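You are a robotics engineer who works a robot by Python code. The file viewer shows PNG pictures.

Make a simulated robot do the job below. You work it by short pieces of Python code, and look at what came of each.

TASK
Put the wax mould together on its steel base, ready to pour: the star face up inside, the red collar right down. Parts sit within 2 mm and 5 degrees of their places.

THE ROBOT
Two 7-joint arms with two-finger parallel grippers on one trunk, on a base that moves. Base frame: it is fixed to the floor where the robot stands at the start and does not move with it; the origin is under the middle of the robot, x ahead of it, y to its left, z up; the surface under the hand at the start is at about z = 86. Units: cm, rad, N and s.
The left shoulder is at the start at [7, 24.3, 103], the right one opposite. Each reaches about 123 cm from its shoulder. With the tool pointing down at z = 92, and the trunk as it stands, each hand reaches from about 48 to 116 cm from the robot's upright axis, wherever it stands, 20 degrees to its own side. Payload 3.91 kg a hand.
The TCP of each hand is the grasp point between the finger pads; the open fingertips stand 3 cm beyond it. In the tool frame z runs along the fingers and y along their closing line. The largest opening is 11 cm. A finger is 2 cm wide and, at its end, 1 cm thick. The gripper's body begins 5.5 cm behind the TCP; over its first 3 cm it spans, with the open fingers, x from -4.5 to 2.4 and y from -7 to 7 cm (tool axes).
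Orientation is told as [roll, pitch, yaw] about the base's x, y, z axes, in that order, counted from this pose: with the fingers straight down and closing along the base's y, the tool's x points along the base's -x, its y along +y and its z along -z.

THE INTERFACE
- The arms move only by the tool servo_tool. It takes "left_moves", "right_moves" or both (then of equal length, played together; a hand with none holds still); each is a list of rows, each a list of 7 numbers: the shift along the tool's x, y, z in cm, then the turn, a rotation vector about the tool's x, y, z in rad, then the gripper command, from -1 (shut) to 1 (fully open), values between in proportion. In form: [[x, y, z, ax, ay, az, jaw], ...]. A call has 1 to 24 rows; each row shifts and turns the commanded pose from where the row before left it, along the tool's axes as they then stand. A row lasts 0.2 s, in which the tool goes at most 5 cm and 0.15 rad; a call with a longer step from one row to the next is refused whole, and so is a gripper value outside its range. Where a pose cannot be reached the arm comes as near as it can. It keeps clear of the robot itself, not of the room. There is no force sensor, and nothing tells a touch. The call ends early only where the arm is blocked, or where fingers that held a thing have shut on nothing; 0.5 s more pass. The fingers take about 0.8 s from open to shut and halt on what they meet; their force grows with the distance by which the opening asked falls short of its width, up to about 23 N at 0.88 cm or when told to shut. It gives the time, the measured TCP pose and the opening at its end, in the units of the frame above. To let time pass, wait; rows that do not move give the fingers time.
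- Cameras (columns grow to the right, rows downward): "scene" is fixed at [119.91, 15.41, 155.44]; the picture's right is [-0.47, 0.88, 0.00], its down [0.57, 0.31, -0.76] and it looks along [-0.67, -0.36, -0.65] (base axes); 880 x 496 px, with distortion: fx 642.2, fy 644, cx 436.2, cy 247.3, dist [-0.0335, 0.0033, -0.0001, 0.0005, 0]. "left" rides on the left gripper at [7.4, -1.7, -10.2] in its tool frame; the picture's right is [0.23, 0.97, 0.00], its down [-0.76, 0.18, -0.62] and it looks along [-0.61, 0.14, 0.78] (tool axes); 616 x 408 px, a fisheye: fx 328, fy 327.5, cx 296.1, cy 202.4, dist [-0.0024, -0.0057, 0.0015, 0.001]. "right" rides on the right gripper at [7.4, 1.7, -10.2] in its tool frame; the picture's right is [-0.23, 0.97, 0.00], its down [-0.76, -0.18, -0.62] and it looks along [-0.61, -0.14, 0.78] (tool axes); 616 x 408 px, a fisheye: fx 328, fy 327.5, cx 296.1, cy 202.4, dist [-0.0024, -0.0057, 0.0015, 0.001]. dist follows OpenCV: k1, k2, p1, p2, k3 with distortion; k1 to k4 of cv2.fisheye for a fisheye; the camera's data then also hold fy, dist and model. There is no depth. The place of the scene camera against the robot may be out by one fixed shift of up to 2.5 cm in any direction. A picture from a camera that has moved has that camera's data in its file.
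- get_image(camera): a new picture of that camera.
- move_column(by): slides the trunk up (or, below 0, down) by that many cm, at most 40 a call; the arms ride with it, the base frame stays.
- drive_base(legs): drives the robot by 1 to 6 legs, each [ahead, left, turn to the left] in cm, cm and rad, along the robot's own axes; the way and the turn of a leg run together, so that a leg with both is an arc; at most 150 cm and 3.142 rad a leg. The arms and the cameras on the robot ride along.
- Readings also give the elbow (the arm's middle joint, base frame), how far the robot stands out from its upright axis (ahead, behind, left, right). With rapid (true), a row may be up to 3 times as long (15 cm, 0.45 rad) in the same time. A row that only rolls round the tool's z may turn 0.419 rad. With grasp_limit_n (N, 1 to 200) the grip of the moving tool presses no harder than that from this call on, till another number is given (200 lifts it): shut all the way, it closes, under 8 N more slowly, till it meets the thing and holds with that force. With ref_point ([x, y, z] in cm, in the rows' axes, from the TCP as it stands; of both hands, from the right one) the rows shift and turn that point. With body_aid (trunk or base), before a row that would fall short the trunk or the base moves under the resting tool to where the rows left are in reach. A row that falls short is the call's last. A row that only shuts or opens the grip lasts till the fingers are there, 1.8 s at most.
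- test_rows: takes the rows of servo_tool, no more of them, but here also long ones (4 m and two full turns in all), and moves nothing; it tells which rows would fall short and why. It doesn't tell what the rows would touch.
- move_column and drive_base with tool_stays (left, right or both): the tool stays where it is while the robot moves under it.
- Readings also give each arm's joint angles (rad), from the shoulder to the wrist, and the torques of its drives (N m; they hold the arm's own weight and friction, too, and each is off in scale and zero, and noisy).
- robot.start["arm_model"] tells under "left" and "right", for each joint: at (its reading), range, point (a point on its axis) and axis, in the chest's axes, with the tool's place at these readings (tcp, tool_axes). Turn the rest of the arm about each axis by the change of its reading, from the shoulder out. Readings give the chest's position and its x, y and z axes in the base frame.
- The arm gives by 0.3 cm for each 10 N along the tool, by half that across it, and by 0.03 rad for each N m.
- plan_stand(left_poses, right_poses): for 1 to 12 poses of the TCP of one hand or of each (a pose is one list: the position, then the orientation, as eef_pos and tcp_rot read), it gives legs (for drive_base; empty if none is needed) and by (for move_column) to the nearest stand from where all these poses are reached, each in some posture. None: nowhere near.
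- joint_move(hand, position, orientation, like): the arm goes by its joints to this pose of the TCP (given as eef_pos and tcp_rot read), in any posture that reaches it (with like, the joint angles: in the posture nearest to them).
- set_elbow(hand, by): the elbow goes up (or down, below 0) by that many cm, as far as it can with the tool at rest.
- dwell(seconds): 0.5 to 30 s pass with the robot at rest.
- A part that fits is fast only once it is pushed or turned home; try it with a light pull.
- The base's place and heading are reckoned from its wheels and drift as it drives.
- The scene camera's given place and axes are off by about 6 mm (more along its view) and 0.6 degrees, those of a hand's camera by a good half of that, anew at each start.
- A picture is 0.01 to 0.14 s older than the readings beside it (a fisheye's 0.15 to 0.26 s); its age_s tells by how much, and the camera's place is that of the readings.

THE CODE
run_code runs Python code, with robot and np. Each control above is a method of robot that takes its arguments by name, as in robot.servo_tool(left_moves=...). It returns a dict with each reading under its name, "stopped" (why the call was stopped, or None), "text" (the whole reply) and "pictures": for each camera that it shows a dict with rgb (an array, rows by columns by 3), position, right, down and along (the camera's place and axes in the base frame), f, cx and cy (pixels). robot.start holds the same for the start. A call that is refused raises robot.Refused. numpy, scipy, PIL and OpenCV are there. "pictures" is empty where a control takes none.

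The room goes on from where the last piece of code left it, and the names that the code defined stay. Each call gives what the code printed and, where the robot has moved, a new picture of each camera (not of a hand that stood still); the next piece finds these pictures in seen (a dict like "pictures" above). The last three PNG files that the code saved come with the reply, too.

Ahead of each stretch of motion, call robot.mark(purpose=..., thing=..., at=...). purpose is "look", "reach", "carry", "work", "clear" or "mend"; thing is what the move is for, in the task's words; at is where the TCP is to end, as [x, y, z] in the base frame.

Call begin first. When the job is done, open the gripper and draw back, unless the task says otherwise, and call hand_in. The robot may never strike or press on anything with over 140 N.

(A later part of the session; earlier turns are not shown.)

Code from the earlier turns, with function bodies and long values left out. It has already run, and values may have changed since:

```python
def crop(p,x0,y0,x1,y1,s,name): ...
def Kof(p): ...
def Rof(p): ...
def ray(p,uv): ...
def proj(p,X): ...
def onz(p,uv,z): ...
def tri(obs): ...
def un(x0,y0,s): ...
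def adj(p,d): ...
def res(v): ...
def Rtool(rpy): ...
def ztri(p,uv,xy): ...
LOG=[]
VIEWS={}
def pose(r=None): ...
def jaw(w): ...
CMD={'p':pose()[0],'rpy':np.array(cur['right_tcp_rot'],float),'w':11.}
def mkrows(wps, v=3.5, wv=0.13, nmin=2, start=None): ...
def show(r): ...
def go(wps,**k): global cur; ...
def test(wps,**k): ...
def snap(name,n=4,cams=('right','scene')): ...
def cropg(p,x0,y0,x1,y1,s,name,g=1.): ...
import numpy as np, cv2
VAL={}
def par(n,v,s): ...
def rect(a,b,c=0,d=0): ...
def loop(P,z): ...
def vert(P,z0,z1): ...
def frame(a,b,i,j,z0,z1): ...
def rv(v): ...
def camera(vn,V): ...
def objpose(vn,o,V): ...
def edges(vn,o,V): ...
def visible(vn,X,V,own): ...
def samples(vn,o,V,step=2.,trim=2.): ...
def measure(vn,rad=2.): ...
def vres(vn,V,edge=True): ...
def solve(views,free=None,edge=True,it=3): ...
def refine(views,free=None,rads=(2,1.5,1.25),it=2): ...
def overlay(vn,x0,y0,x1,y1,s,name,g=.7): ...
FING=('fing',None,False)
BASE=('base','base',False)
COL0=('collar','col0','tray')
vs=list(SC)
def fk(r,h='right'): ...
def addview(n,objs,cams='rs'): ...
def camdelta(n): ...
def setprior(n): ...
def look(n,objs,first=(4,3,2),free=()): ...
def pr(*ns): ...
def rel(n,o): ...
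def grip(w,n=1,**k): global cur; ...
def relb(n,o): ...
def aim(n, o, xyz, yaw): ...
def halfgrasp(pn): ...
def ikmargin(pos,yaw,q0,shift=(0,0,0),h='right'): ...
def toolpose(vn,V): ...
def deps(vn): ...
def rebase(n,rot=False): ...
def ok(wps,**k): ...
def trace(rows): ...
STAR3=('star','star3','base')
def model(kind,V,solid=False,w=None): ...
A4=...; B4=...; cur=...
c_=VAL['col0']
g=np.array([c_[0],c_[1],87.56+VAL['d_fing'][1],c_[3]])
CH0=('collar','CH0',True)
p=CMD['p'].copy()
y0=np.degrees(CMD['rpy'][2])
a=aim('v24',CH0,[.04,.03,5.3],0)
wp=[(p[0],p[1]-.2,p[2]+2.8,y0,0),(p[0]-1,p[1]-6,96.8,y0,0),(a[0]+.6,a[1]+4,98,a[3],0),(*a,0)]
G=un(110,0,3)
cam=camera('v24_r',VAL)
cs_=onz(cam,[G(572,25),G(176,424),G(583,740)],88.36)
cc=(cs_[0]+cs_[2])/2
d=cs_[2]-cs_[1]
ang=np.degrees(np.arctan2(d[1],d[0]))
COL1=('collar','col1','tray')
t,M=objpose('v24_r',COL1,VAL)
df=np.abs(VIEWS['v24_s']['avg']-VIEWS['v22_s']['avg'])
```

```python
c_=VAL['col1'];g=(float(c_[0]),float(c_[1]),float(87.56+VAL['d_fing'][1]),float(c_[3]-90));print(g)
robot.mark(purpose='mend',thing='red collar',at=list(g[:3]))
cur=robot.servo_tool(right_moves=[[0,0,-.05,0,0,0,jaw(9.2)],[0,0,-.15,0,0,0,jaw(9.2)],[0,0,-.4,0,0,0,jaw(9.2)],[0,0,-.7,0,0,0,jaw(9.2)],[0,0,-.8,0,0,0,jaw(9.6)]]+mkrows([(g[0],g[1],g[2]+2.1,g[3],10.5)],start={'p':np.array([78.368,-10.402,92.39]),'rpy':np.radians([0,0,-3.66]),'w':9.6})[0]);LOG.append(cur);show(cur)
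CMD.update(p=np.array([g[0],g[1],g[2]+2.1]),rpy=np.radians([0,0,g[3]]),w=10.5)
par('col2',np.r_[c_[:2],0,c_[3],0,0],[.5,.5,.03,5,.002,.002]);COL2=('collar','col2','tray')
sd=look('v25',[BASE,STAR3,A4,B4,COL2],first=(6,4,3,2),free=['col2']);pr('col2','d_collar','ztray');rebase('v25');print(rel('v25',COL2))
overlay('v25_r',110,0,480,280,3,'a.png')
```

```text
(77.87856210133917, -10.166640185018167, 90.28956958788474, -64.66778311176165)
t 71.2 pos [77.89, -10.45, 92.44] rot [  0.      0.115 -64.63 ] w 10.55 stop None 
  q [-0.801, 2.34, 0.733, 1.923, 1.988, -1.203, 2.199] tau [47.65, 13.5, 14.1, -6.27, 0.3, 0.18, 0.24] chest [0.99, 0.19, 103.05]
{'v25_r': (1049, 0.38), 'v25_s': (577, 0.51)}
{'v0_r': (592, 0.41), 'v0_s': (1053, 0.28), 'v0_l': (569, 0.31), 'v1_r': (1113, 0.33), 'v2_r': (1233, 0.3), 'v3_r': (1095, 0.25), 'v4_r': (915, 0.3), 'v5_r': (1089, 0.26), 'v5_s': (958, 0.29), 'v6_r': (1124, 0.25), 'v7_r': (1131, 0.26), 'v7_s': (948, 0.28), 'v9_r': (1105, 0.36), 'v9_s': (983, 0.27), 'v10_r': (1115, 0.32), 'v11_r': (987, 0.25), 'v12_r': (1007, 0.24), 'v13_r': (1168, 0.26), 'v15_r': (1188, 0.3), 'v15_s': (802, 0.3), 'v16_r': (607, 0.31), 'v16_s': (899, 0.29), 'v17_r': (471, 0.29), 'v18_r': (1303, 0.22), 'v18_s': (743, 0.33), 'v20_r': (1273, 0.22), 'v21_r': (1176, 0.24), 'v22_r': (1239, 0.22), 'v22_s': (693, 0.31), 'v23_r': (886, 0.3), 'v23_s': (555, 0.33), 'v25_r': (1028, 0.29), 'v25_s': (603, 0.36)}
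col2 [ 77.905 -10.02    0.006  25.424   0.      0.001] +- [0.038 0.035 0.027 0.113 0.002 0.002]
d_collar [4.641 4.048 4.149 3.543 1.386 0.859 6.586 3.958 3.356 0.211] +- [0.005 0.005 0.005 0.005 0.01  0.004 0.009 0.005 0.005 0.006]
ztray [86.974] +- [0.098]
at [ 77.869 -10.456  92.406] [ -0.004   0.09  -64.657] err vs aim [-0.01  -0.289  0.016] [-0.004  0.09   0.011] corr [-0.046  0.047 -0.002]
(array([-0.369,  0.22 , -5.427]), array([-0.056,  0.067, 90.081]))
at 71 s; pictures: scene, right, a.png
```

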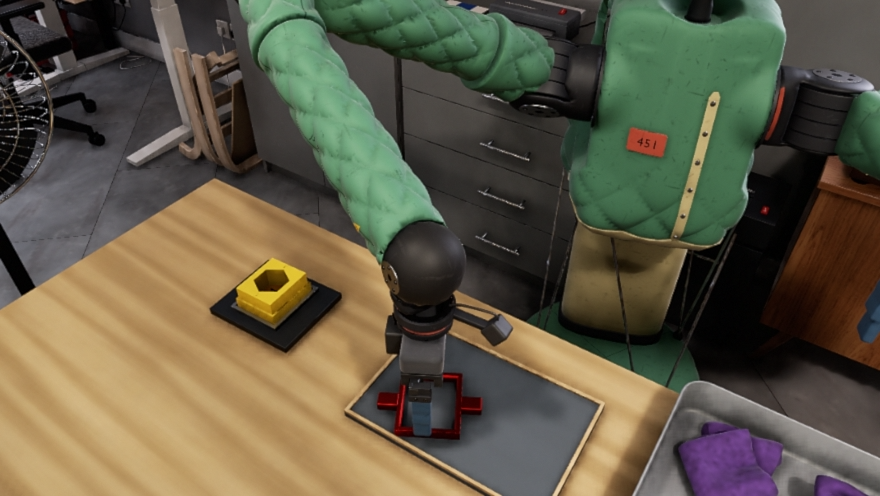

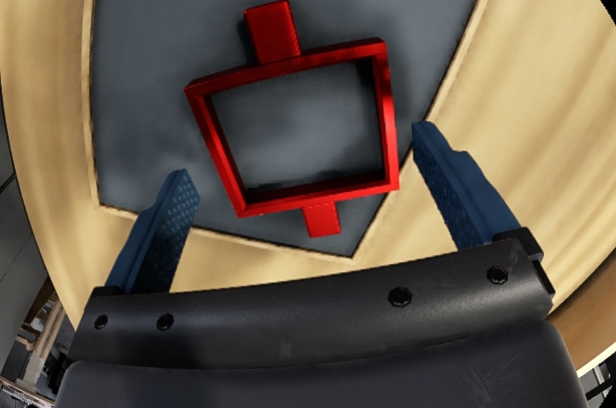

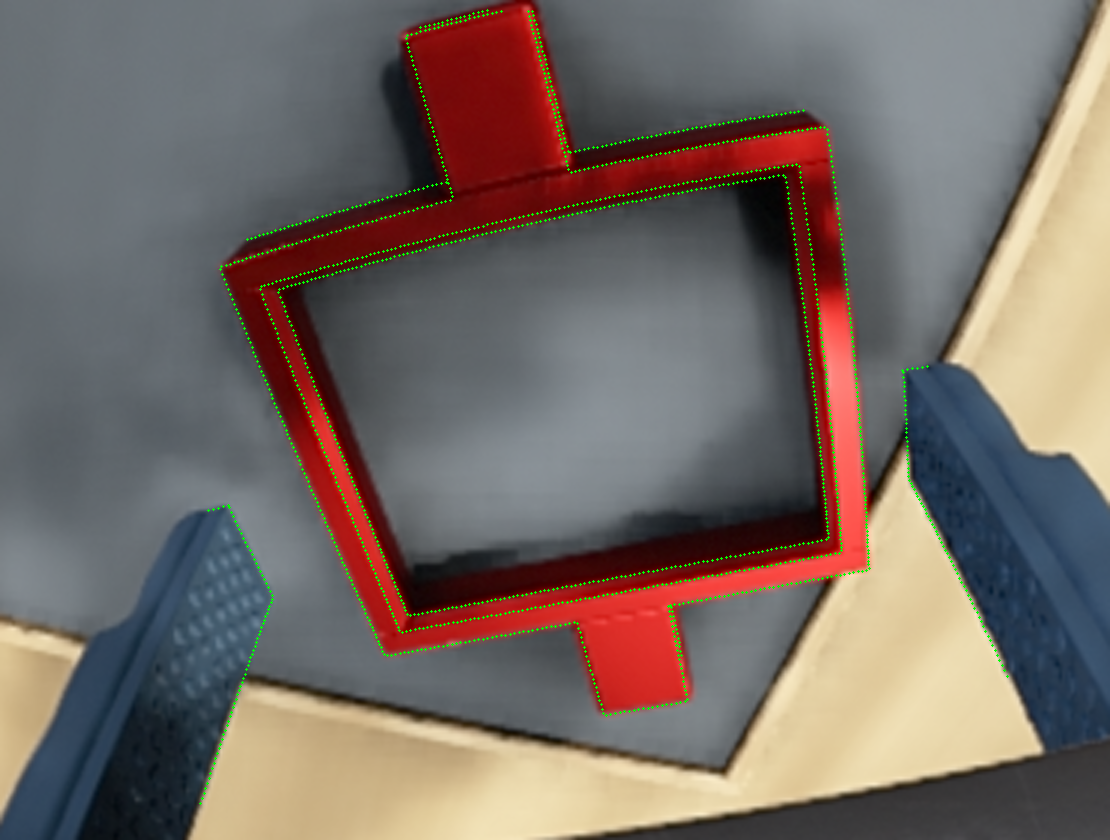

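```python
c_=VAL['col2'];g=np.array([c_[0],c_[1]-.12,87.5+VAL['d_fing'][1],c_[3]-90]);assert abs(g[3]-np.degrees(CMD['rpy'][2]))<1
robot.mark(purpose='reach',thing='red collar',at=[float(x) for x in g[:3]])
go([(g[0],g[1],g[2]+1,g[3],10.5),(*g,10.5)],v=.65)
assert abs(cur['right_eef_pos'][2]-g[2])<.35
grip(0,grasp_limit_n=20)
par('CH0',[0,0,-3.27,90,0,0],[.5,.5,.5,3,.02,.02]);CH0=('collar','CH0',True)
sd=look('v26',[BASE,STAR3,A4,B4,CH0],first=(6,4,3,2),free=['CH0']);pr('CH0');rebase('v26')
overlay('v26_r',110,0,480,280,3,'a.png')
p=CMD['p'].copy();y0=np.degrees(CMD['rpy'][2]);a=aim('v26',CH0,[.04,.03,5.3],0);print(a)
wp=[(p[0],p[1]-.2,p[2]+2.8,y0,0),(p[0]-1,p[1]-6,96.8,y0-6,0),(a[0]+.6,a[1]+4,98,a[3]+2,0),(*a,0)]
print(ok(wp,v=3),trace(mkrows(wp,v=3)[0]))
```

```text
5 rows; aim [ 77.905 -10.14   90.228]
t 72.5 pos [77.71, -10.08, 90.4] rot [  0.      0.115 -64.63 ] w 10.55 stop None 
  q [-0.827, 2.349, 0.721, 1.927, 1.97, -1.169, 2.21] tau [47.23, 12.48, 14.04, -6.46, 0.06, 0.36, 0.13] chest [1.0, 0.2, 103.05]
t 73.5 pos [77.82, -10.1, 90.28] rot [  0.172  -0.344 -64.515] w 9.25 stop None 
  q [-0.824, 2.353, 0.717, 1.93, 1.963, -1.166, 2.215] tau [46.62, 12.97, 13.53, -6.5, -0.02, 0.42, 0.09] chest [0.98, 0.2, 103.06]
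{'v26_r': (986, 0.48), 'v26_s': (548, 0.48)}
{'v0_r': (594, 0.41), 'v0_s': (1053, 0.28), 'v0_l': (568, 0.32), 'v1_r': (1145, 0.32), 'v2_r': (1233, 0.31), 'v3_r': (1096, 0.25), 'v4_r': (914, 0.3), 'v5_r': (1089, 0.26), 'v5_s': (958, 0.29), 'v6_r': (1124, 0.25), 'v7_r': (1131, 0.26), 'v7_s': (948, 0.28), 'v9_r': (1117, 0.36), 'v9_s': (984, 0.27), 'v10_r': (1125, 0.32), 'v11_r': (990, 0.24), 'v12_r': (1024, 0.24), 'v13_r': (1167, 0.26), 'v15_r': (1189, 0.3), 'v15_s': (804, 0.3), 'v16_r': (607, 0.31), 'v16_s': (901, 0.29), 'v17_r': (471, 0.29), 'v18_r': (1303, 0.22), 'v18_s': (743, 0.33), 'v20_r': (1275, 0.22), 'v21_r': (1176, 0.24), 'v22_r': (1239, 0.22), 'v22_s': (691, 0.31), 'v23_r': (886, 0.29), 'v23_s': (557, 0.34), 'v25_r': (1023, 0.28), 'v25_s': (602, 0.36), 'v26_r': (946, 0.26), 'v26_s': (572, 0.35)}
CH0 [-0.097 -0.01  -3.249 89.943 -0.005  0.006] +- [0.013 0.005 0.094 0.067 0.002 0.002]
at [ 77.83  -10.08   90.218] [  0.179  -0.286 -64.561] err vs aim [-0.075  0.06  -0.01 ] [ 0.179 -0.286  0.015] corr [-0.014  0.072 -0.029]
(np.float64(72.8642210224698), np.float64(-39.64970611456389), np.float64(95.9451595909612), np.float64(-92.06274660206833))
15 every row is in reach
True [[ 77.83  -10.087  90.753]
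 [ 77.83  -10.182  92.251]
 [ 77.753 -10.833  94.091]
 [ 77.312 -13.357  95.902]
 [ 76.802 -16.242  96.822]
 [ 76.343 -18.881  97.146]
 [ 75.852 -21.67   97.416]
 [ 75.343 -24.552  97.633]
 [ 74.833 -27.472  97.799]
 [ 74.333 -30.371  97.914]
 [ 73.86  -33.195  97.981]
 [ 73.427 -35.886  97.988]
 [ 73.106 -38.002  97.077]
 [ 72.924 -39.239  96.217]
 [ 72.864 -39.65   95.945]]
at 74 s; pictures: scene, right, a.png
```

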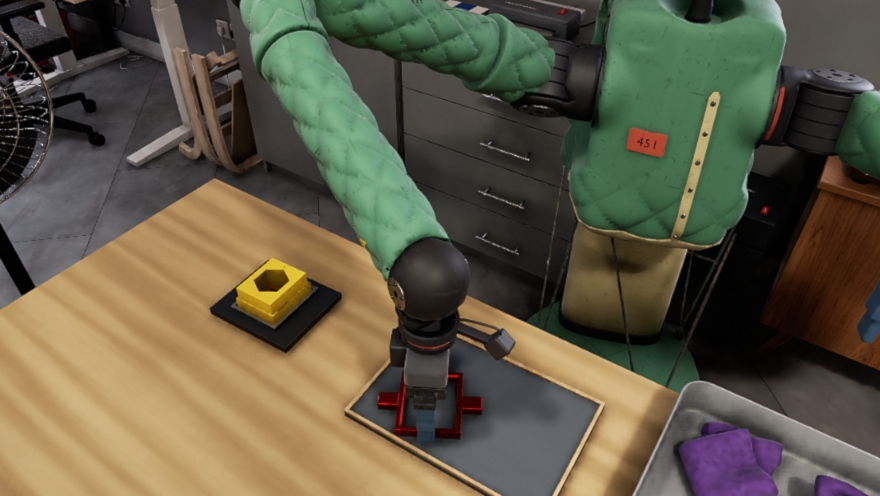

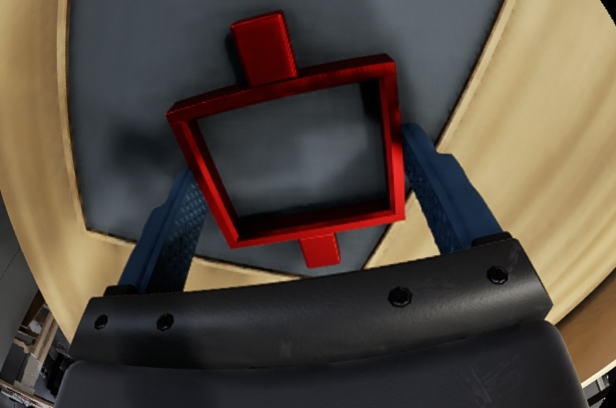

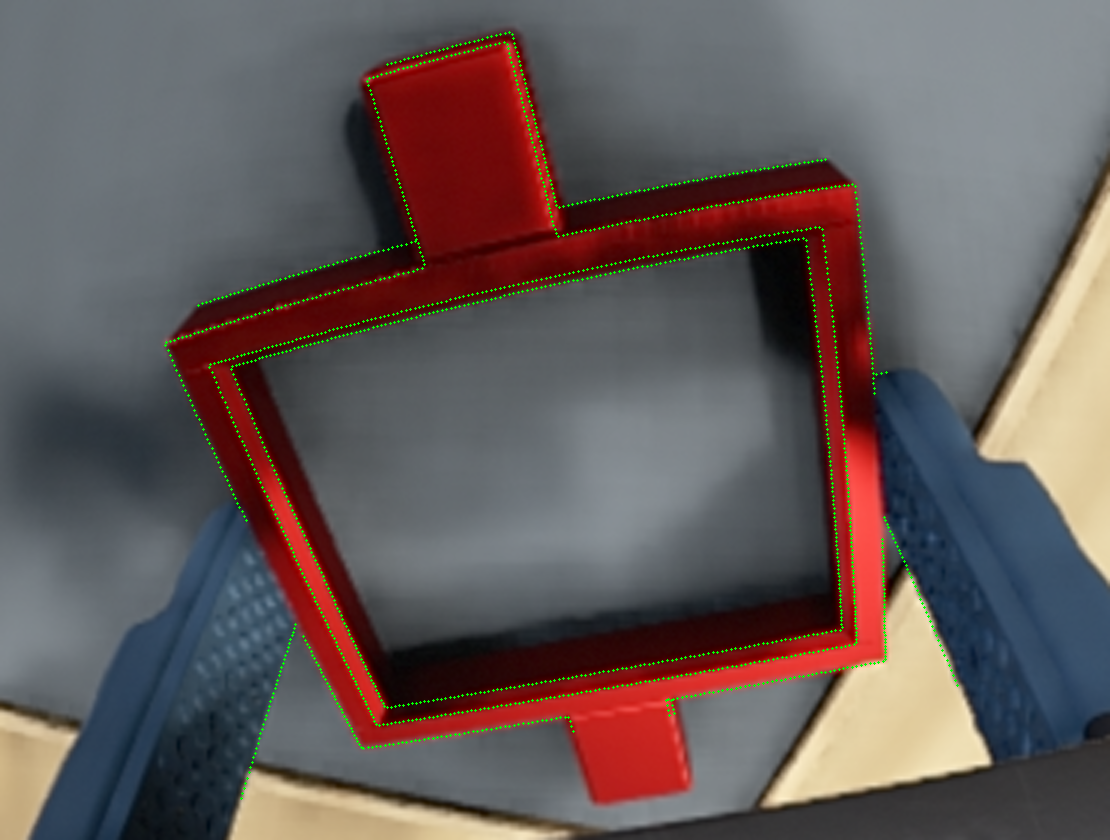

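```python
robot.mark(purpose='carry',thing='red collar',at=[float(a[0]),float(a[1]),float(a[2]-3.1)])
go(wp,v=3)
for v in ('v25_s','v26_s','v16_s','v21_r','v6_r'): vs.remove(v)
par('CH1',VAL['CH0'],[.3,.3,.3,3,.03,.03]);CH1=('collar','CH1',True)
sd=look('v27',[BASE,STAR3,A4,B4,CH1],first=(6,4,3,2),free=['CH1']);pr('CH0','CH1','A4','B4','star3','base');rebase('v27');print(relb('v27',CH1))
overlay('v27_r',130,0,450,280,4,'a.png');overlay('v27_s',200,220,350,360,7,'b.png',.8)
```

```text
15 rows; aim [ 72.864 -39.65   95.945]
t 77.0 pos [72.81, -39.34, 96.02] rot [  0.401  -0.229 -92.017] w 9.25 stop None 
  q [-0.353, 1.784, 0.468, 1.993, 1.784, -1.578, 2.363] tau [26.39, 28.6, 16.76, -4.53, 0.26, 0.33, 0.2] chest [0.93, 0.03, 102.96]
{'v27_r': (1703, 0.52), 'v27_s': (436, 0.54)}
{'v0_r': (595, 0.41), 'v0_s': (1056, 0.29), 'v0_l': (566, 0.32), 'v1_r': (1145, 0.32), 'v2_r': (1234, 0.31), 'v3_r': (1095, 0.26), 'v4_r': (916, 0.31), 'v5_r': (1093, 0.27), 'v5_s': (960, 0.3), 'v7_r': (1132, 0.27), 'v7_s': (950, 0.29), 'v9_r': (1122, 0.36), 'v9_s': (986, 0.28), 'v10_r': (1133, 0.31), 'v11_r': (991, 0.24), 'v12_r': (1028, 0.24), 'v13_r': (1167, 0.26), 'v15_r': (1189, 0.3), 'v15_s': (800, 0.31), 'v16_r': (607, 0.32), 'v17_r': (474, 0.31), 'v18_r': (1303, 0.22), 'v18_s': (745, 0.34), 'v20_r': (1271, 0.21), 'v22_r': (1240, 0.22), 'v22_s': (696, 0.33), 'v23_r': (889, 0.28), 'v23_s': (556, 0.35), 'v25_r': (1014, 0.25), 'v26_r': (945, 0.24), 'v27_r': (1718, 0.26), 'v27_s': (448, 0.23)}
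CH0 [-0.101 -0.01  -3.244 89.93  -0.005  0.006] +- [0.014 0.005 0.094 0.068 0.002 0.002]
CH1 [-0.091 -0.006 -3.255 89.866 -0.01   0.004] +- [0.013 0.005 0.094 0.062 0.002 0.002]
A4 [  0.026   0.033   0.069 180.15    0.      0.   ] +- [0.013 0.02  0.021 0.201 0.003 0.003]
B4 [0.022 0.047 0.069 0.11  0.002 0.004] +- [0.016 0.019 0.02  0.239 0.003 0.003]
star3 [ 0.023  0.008  0.072 -0.07   0.006  0.001] +- [0.022 0.042 0.076 0.583 0.015 0.017]
base [ 72.823 -39.606  87.407  -2.105  -0.     -0.   ] +- [0.029 0.028 0.097 0.056 0.    0.   ]
at [ 72.849 -39.286  96.054] [  0.433  -0.222 -92.158] err vs aim [-0.015  0.364  0.109] [ 0.433 -0.222 -0.095] corr [0.047 0.102 0.053]
(array([0.033, 0.399, 5.392]), array([ 0.019,  0.114, -0.187]))
at 77 s; pictures: scene, right, a.png, b.png
```

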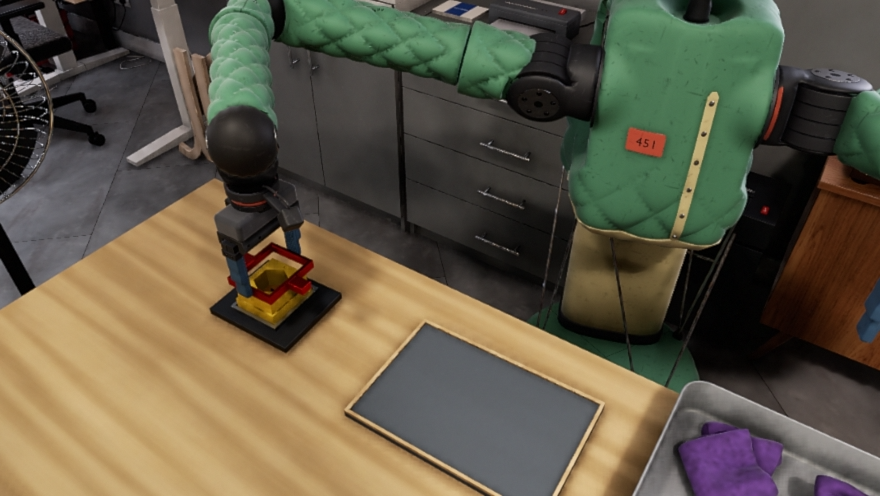

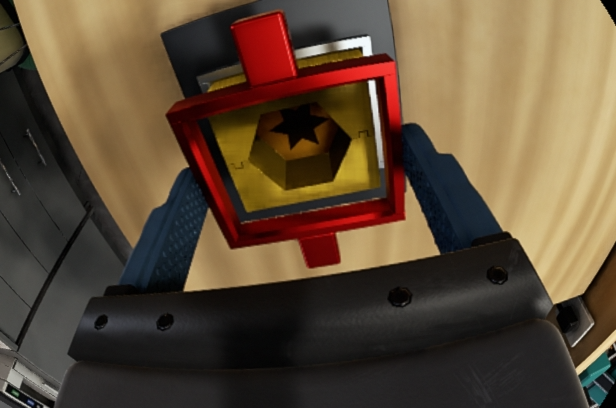

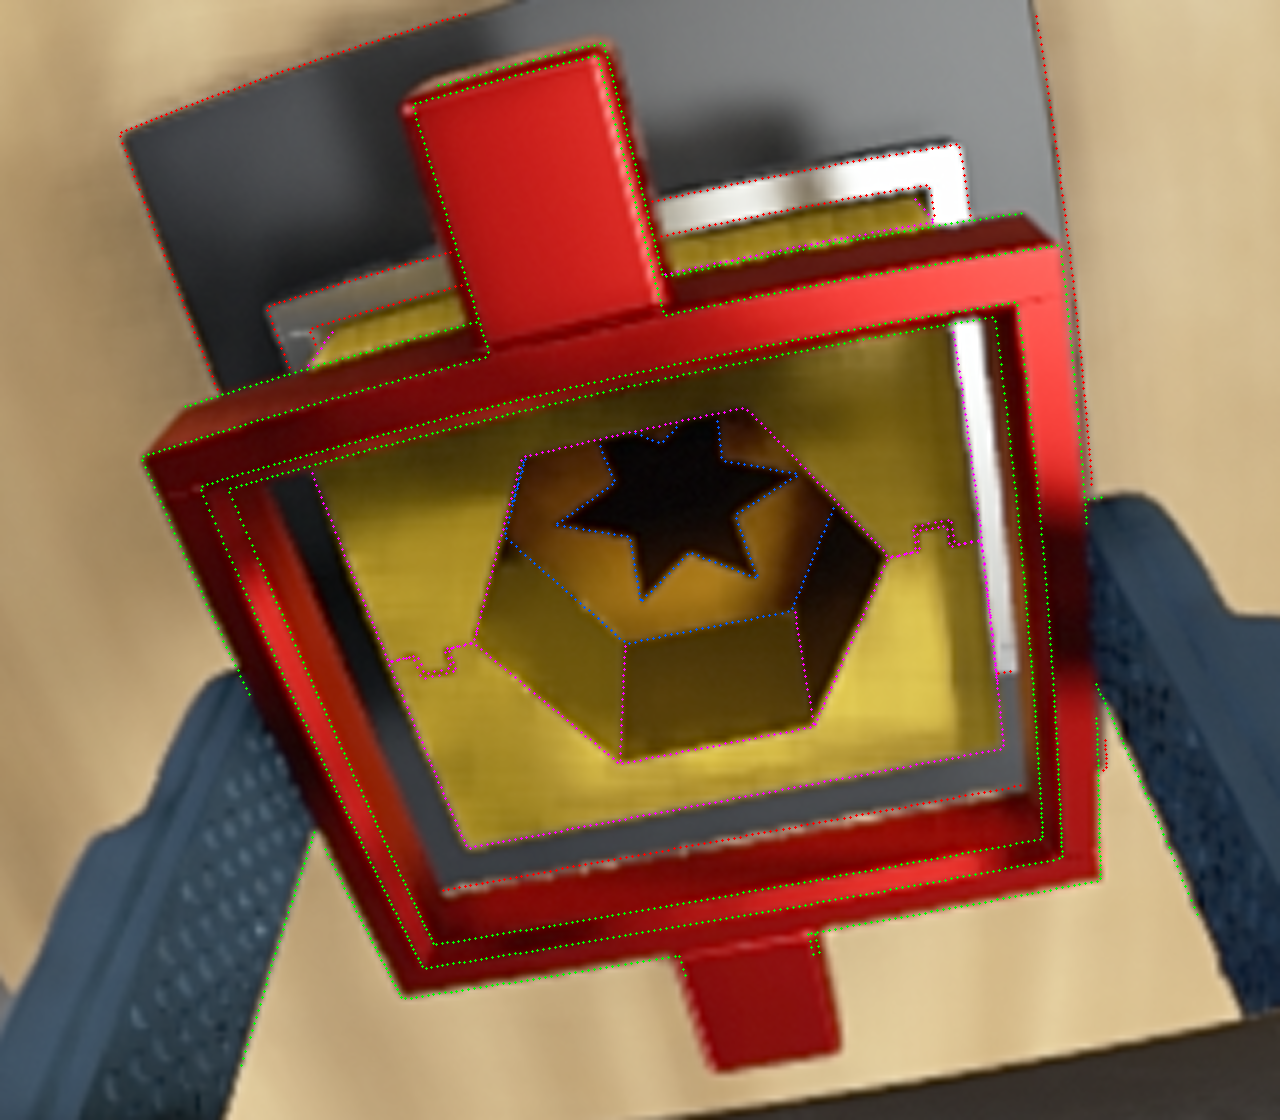

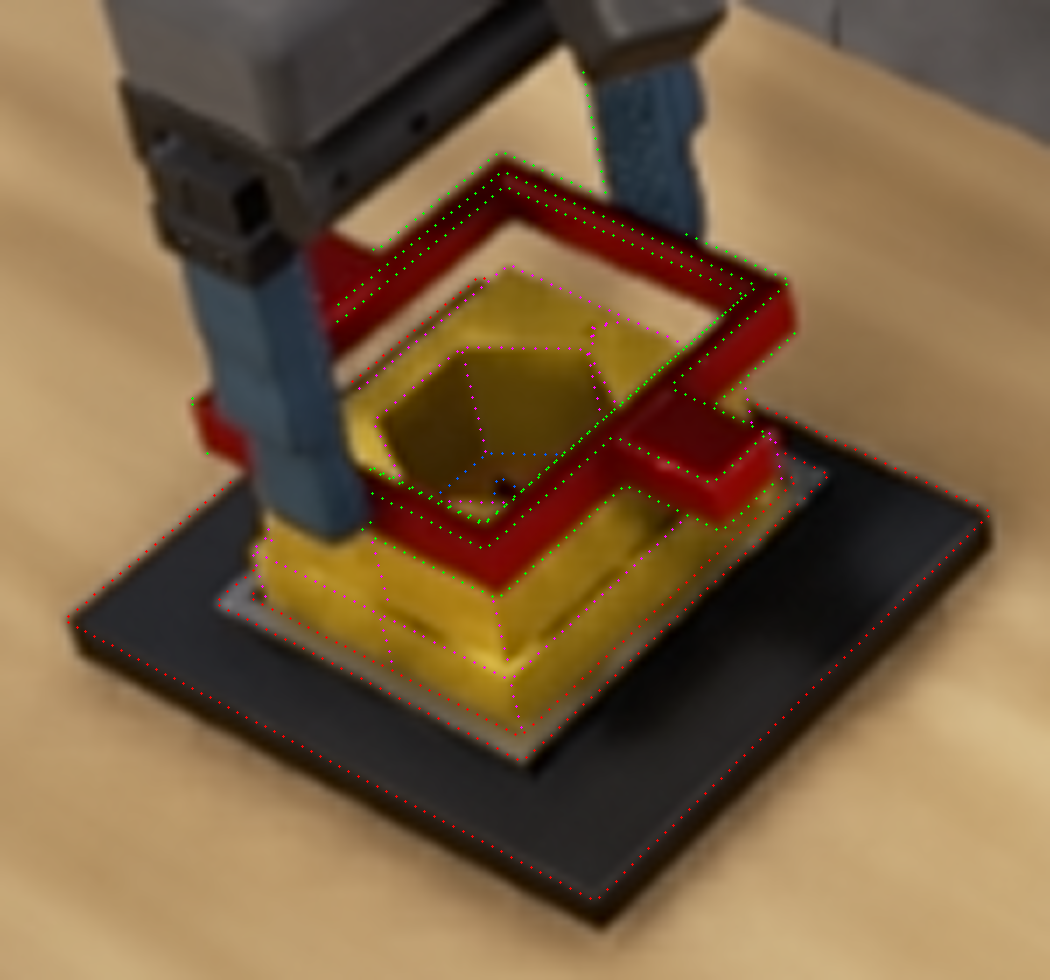

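```python
go([(*aim('v27',CH1,[.02,.17,4.4],.1),0)],v=.35)
sd=look('v28',[BASE,STAR3,A4,B4,CH1],first=(5,3,2));pr('CH1','A4','B4');rebase('v28');print(relb('v28',CH1))
overlay('v28_r',130,0,450,280,4,'a.png')
```

```text
4 rows; aim [ 72.827 -39.515  95.062]
t 78.2 pos [72.91, -39.8, 95.13] rot [  0.401  -0.229 -92.017] w 9.25 stop None 
  q [-0.354, 1.772, 0.457, 1.995, 1.768, -1.573, 2.36] tau [26.14, 28.32, 17.01, -4.62, 0.14, 0.28, 0.21] chest [0.93, 0.03, 102.97]
{'v28_r': (1635, 0.45), 'v28_s': (436, 0.64)}
{'v0_r': (595, 0.41), 'v0_s': (1056, 0.29), 'v0_l': (566, 0.32), 'v1_r': (1143, 0.32), 'v2_r': (1236, 0.31), 'v3_r': (1094, 0.26), 'v4_r': (916, 0.31), 'v5_r': (1099, 0.28), 'v5_s': (961, 0.3), 'v7_r': (1132, 0.27), 'v7_s': (951, 0.29), 'v9_r': (1120, 0.36), 'v9_s': (986, 0.28), 'v10_r': (1137, 0.31), 'v11_r': (994, 0.24), 'v12_r': (1037, 0.23), 'v13_r': (1166, 0.26), 'v15_r': (1189, 0.3), 'v15_s': (800, 0.31), 'v16_r': (608, 0.32), 'v17_r': (475, 0.32), 'v18_r': (1303, 0.22), 'v18_s': (745, 0.34), 'v20_r': (1270, 0.21), 'v22_r': (1239, 0.22), 'v22_s': (696, 0.32), 'v23_r': (886, 0.28), 'v23_s': (555, 0.35), 'v25_r': (1013, 0.24), 'v26_r': (944, 0.24), 'v27_r': (1705, 0.25), 'v27_s': (447, 0.23), 'v28_r': (1652, 0.24), 'v28_s': (432, 0.35)}
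CH1 [-0.09  -0.006 -3.257 89.868 -0.009  0.004] +- [0.013 0.004 0.093 0.052 0.002 0.001]
A4 [  0.025   0.037   0.069 180.142   0.001   0.001] +- [0.01  0.017 0.019 0.153 0.003 0.002]
B4 [0.023 0.041 0.065 0.026 0.001 0.004] +- [0.013 0.015 0.018 0.171 0.003 0.003]
at [ 72.779 -39.762  94.98 ] [  0.399  -0.223 -92.168] err vs aim [-0.048 -0.247 -0.082] [ 0.399 -0.223 -0.392] corr [-0.113  0.082 -0.126]
(array([-0.022, -0.079,  4.316]), array([-0.   ,  0.143, -0.196]))
at 78 s; pictures: scene, right, a.png
```

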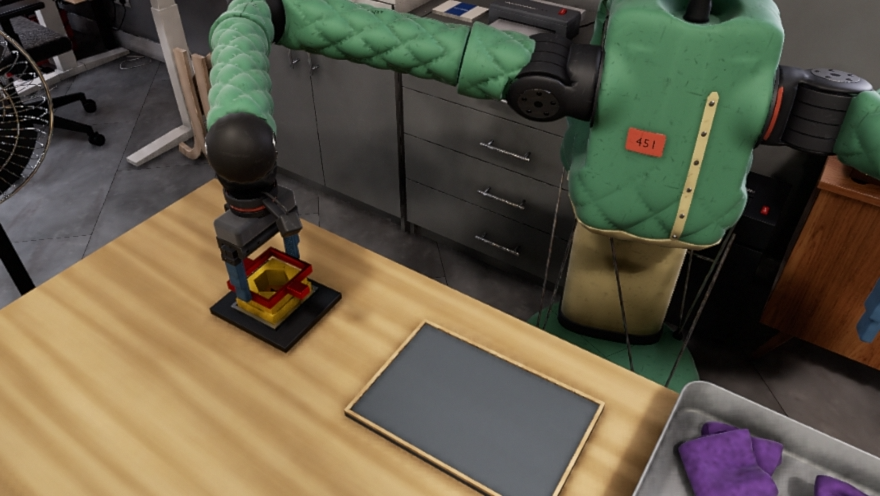

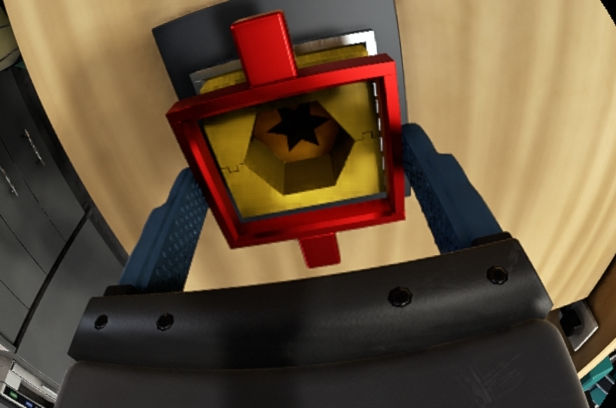

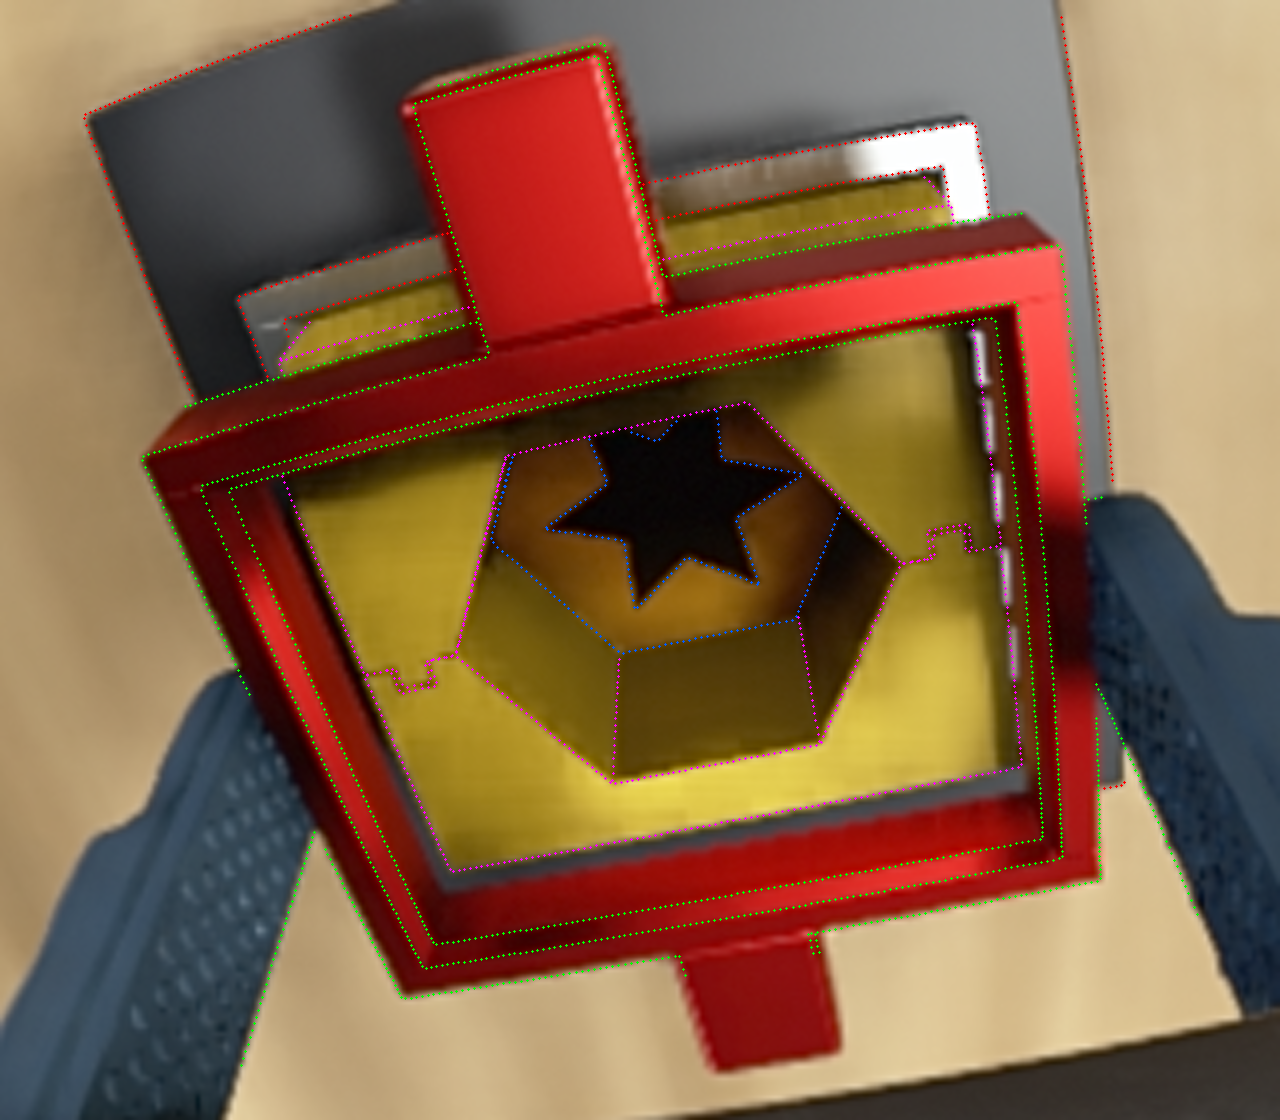

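```python
for v in ('v27_s','v28_s'): vs.remove(v)
go([(*aim('v28',CH1,[.02,.03,4.2],-.15),0),(*aim('v28',CH1,[.02,.035,3.55],-.15),0)],v=.2)
par('CH2',VAL['CH1'],[.3,.3,.3,3,.05,.05]);CH2=('collar','CH2',True)
sd=look('v29',[BASE,STAR3,A4,B4,CH2],first=(5,3,2),free=['CH2']);pr('CH1','CH2','A4','B4');rebase('v29');print(relb('v29',CH2))
overlay('v29_r',130,0,450,280,4,'a.png')
```

```text
6 rows; aim [ 72.826 -39.65   94.215]
t 79.9 pos [72.81, -39.72, 94.32] rot [  0.286  -0.057 -91.788] w 9.25 stop None 
  q [-0.36, 1.768, 0.45, 1.998, 1.763, -1.562, 2.354] tau [25.72, 28.34, 16.44, -4.19, 0.23, 0.36, 0.08] chest [0.93, 0.04, 102.96]
{'v29_r': (1607, 0.47), 'v29_s': (371, 0.29)}
{'v0_r': (594, 0.41), 'v0_s': (1058, 0.29), 'v0_l': (565, 0.32), 'v1_r': (1143, 0.32), 'v2_r': (1236, 0.32), 'v3_r': (1095, 0.26), 'v4_r': (917, 0.31), 'v5_r': (1099, 0.28), 'v5_s': (960, 0.3), 'v7_r': (1133, 0.27), 'v7_s': (953, 0.29), 'v9_r': (1122, 0.37), 'v9_s': (986, 0.28), 'v10_r': (1140, 0.31), 'v11_r': (995, 0.24), 'v12_r': (1039, 0.23), 'v13_r': (1168, 0.26), 'v15_r': (1189, 0.3), 'v15_s': (800, 0.31), 'v16_r': (612, 0.32), 'v17_r': (474, 0.31), 'v18_r': (1303, 0.22), 'v18_s': (744, 0.34), 'v20_r': (1270, 0.21), 'v22_r': (1241, 0.22), 'v22_s': (696, 0.33), 'v23_r': (884, 0.27), 'v23_s': (552, 0.35), 'v25_r': (1012, 0.24), 'v26_r': (944, 0.23), 'v27_r': (1710, 0.26), 'v28_r': (1651, 0.24), 'v29_r': (1617, 0.24), 'v29_s': (423, 0.25)}
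CH1 [-0.09  -0.007 -3.255 89.867 -0.01   0.004] +- [0.013 0.004 0.089 0.052 0.002 0.001]
CH2 [-0.093 -0.006 -3.251 89.889 -0.009  0.005] +- [0.013 0.005 0.089 0.063 0.002 0.002]
A4 [  0.022   0.039   0.067 180.102   0.001   0.001] +- [0.01  0.016 0.018 0.135 0.003 0.002]
B4 [0.016 0.039 0.07  0.035 0.001 0.003] +- [0.012 0.014 0.017 0.145 0.003 0.002]
at [ 72.786 -39.666  94.223] [  0.234  -0.106 -91.881] err vs aim [-0.039 -0.016  0.009] [ 0.234 -0.106 -0.152] corr [-0.004  0.095 -0.076]
(array([-0.029,  0.029,  3.564]), array([0.162, 0.287, 0.104]))
at 80 s; pictures: scene, right, a.png
```

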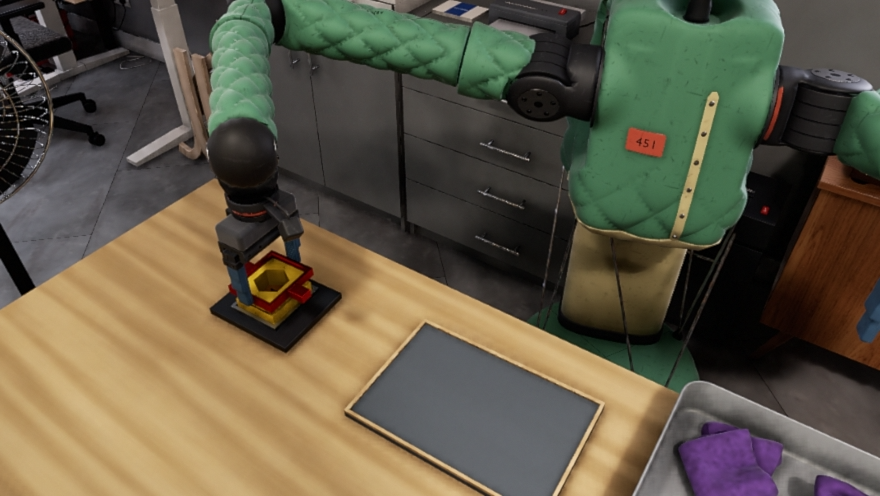

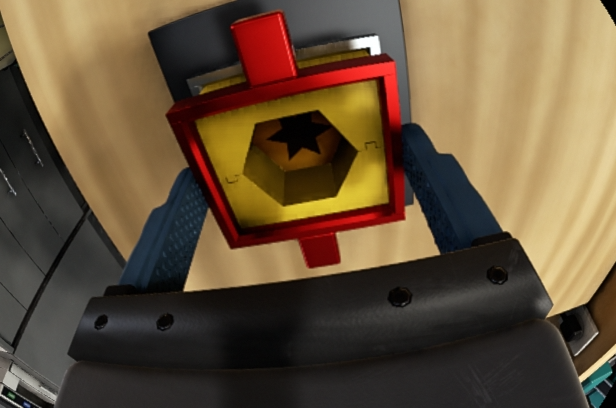

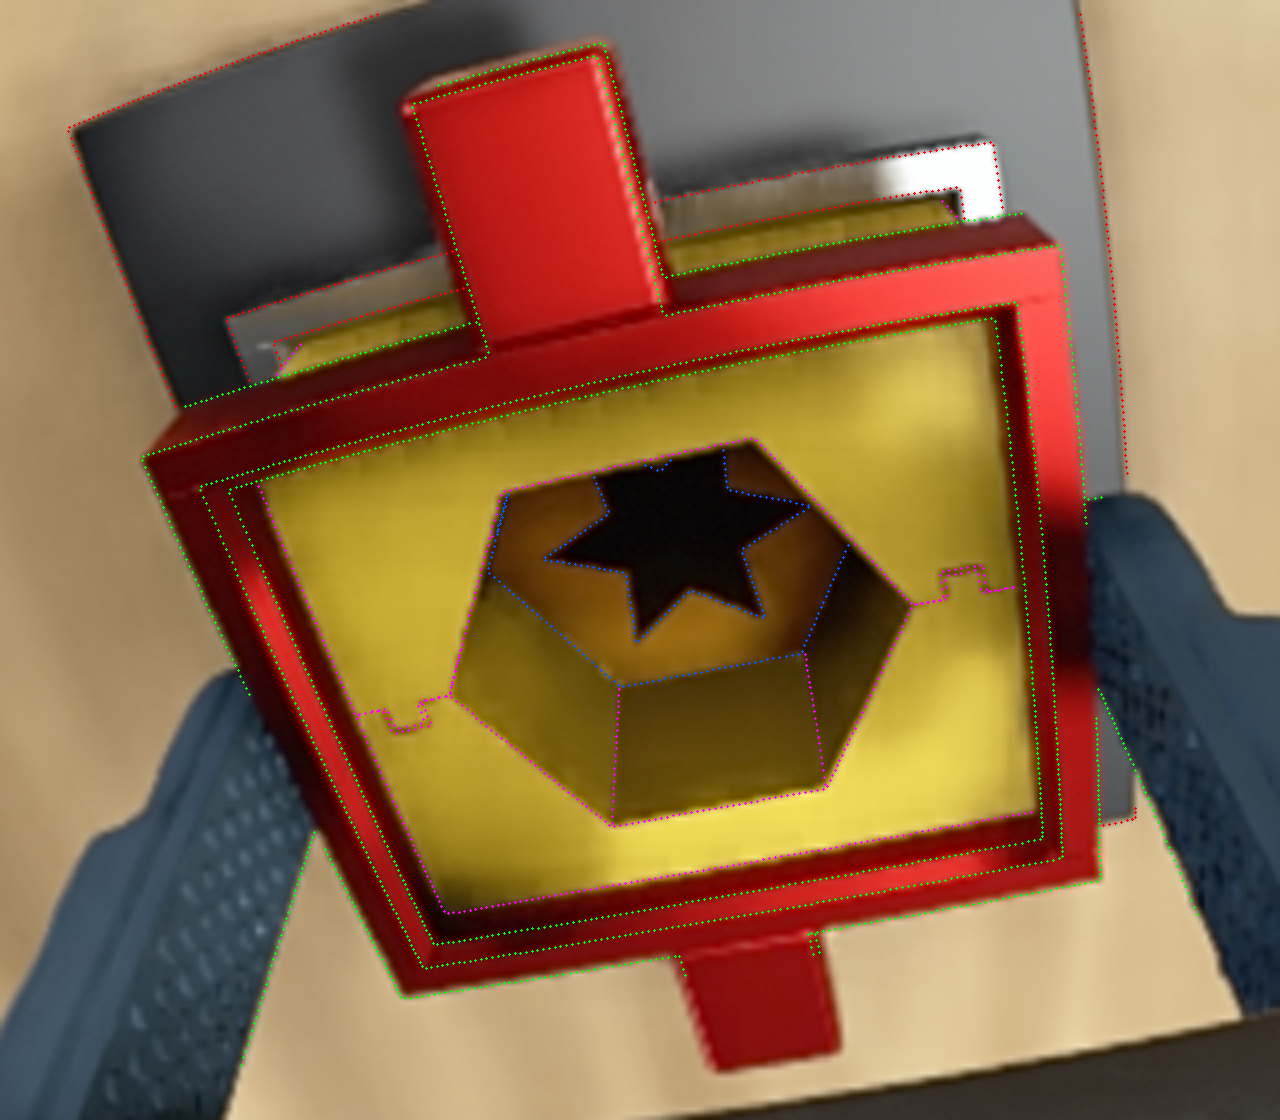

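```python
yw=relb('v29',CH2)[1][2];a=aim('v29',CH2,[.01,.035,1.9],yw)
robot.mark(purpose='work',thing='red collar',at=[float(a[0]),float(a[1]),float(a[2]+.3)])
go([(*a,0)],v=.35)
par('CH3',VAL['CH1'],[.3,.3,.3,3,.05,.05]);CH3=('collar','CH3',True)
par('B5',VAL['B4'],[.3,.3,.2,3,.02,.02]);B5=('half','B5','base');par('A5',VAL['A4'],[.3,.3,.2,3,.02,.02]);A5=('half','A5','base')
sd=look('v30',[BASE,STAR3,A5,B5,CH3],first=(5,3,2),free=['CH3','A5','B5']);pr('CH2','CH3','A5','B5','star3','d_half','d_collar');rebase('v30');print(relb('v30',CH3))
overlay('v30_r',110,0,450,280,4,'a.png');cropg(VIEWS['v30_s'],200,220,350,360,7,'b.png',.8)
```

```text
6 rows; aim [ 72.826 -39.661  92.559]
t 81.3 pos [72.89, -39.61, 92.95] rot [  0.172  -0.344 -91.845] w 9.25 stop None 
  q [-0.377, 1.772, 0.44, 1.998, 1.752, -1.538, 2.354] tau [20.92, 26.75, 13.53, -3.81, 0.4, 0.95, 0.07] chest [0.75, 0.04, 103.01]
{'v30_r': (1554, 0.51), 'v30_s': (345, 0.32)}
{'v0_r': (594, 0.41), 'v0_s': (1058, 0.29), 'v0_l': (564, 0.31), 'v1_r': (1140, 0.32), 'v2_r': (1236, 0.32), 'v3_r': (1093, 0.26), 'v4_r': (916, 0.31), 'v5_r': (1099, 0.28), 'v5_s': (961, 0.3), 'v7_r': (1132, 0.27), 'v7_s': (953, 0.29), 'v9_r': (1121, 0.37), 'v9_s': (986, 0.28), 'v10_r': (1139, 0.31), 'v11_r': (995, 0.24), 'v12_r': (1039, 0.23), 'v13_r': (1167, 0.26), 'v15_r': (1190, 0.3), 'v15_s': (801, 0.31), 'v16_r': (613, 0.32), 'v17_r': (474, 0.31), 'v18_r': (1303, 0.22), 'v18_s': (744, 0.34), 'v20_r': (1274, 0.22), 'v22_r': (1241, 0.22), 'v22_s': (697, 0.33), 'v23_r': (886, 0.28), 'v23_s': (552, 0.35), 'v25_r': (1011, 0.24), 'v26_r': (945, 0.23), 'v27_r': (1715, 0.26), 'v28_r': (1649, 0.25), 'v29_r': (1621, 0.25), 'v29_s': (423, 0.24), 'v30_r': (1485, 0.33), 'v30_s': (349, 0.27)}
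CH2 [-0.094 -0.006 -3.248 89.88  -0.009  0.005] +- [0.013 0.005 0.086 0.061 0.002 0.002]
CH3 [-0.099 -0.009 -3.28  89.859 -0.02   0.01 ] +- [0.014 0.006 0.086 0.066 0.003 0.002]
A5 [  0.011   0.018   0.064 180.134  -0.006   0.007] +- [0.022 0.038 0.032 0.296 0.008 0.007]
B5 [0.024 0.031 0.066 0.108 0.002 0.003] +- [0.021 0.036 0.024 0.145 0.007 0.005]
star3 [ 0.025  0.023  0.095 -0.17   0.016  0.001] +- [0.017 0.037 0.064 0.458 0.011 0.015]
d_half [3.895 3.298 0.3   2.701 4.186 2.172 3.299 0.187 0.297 0.247 0.36 ] +- [0.004 0.005 0.003 0.004 0.009 0.011 0.006 0.008 0.01  0.006 0.007]
d_collar [4.638 4.048 4.152 3.546 1.383 0.847 6.597 3.954 3.351 0.202] +- [0.005 0.005 0.005 0.004 0.008 0.003 0.007 0.005 0.004 0.004]
at [ 72.914 -39.587  92.958] [  0.178  -0.289 -91.892] err vs aim [0.088 0.074 0.398] [ 0.178 -0.289 -0.163] corr [0.045 0.062 0.026]
(array([0.09 , 0.109, 2.267]), array([0.299, 0.971, 0.064]))
at 81 s; pictures: scene, right, a.png, b.png
```

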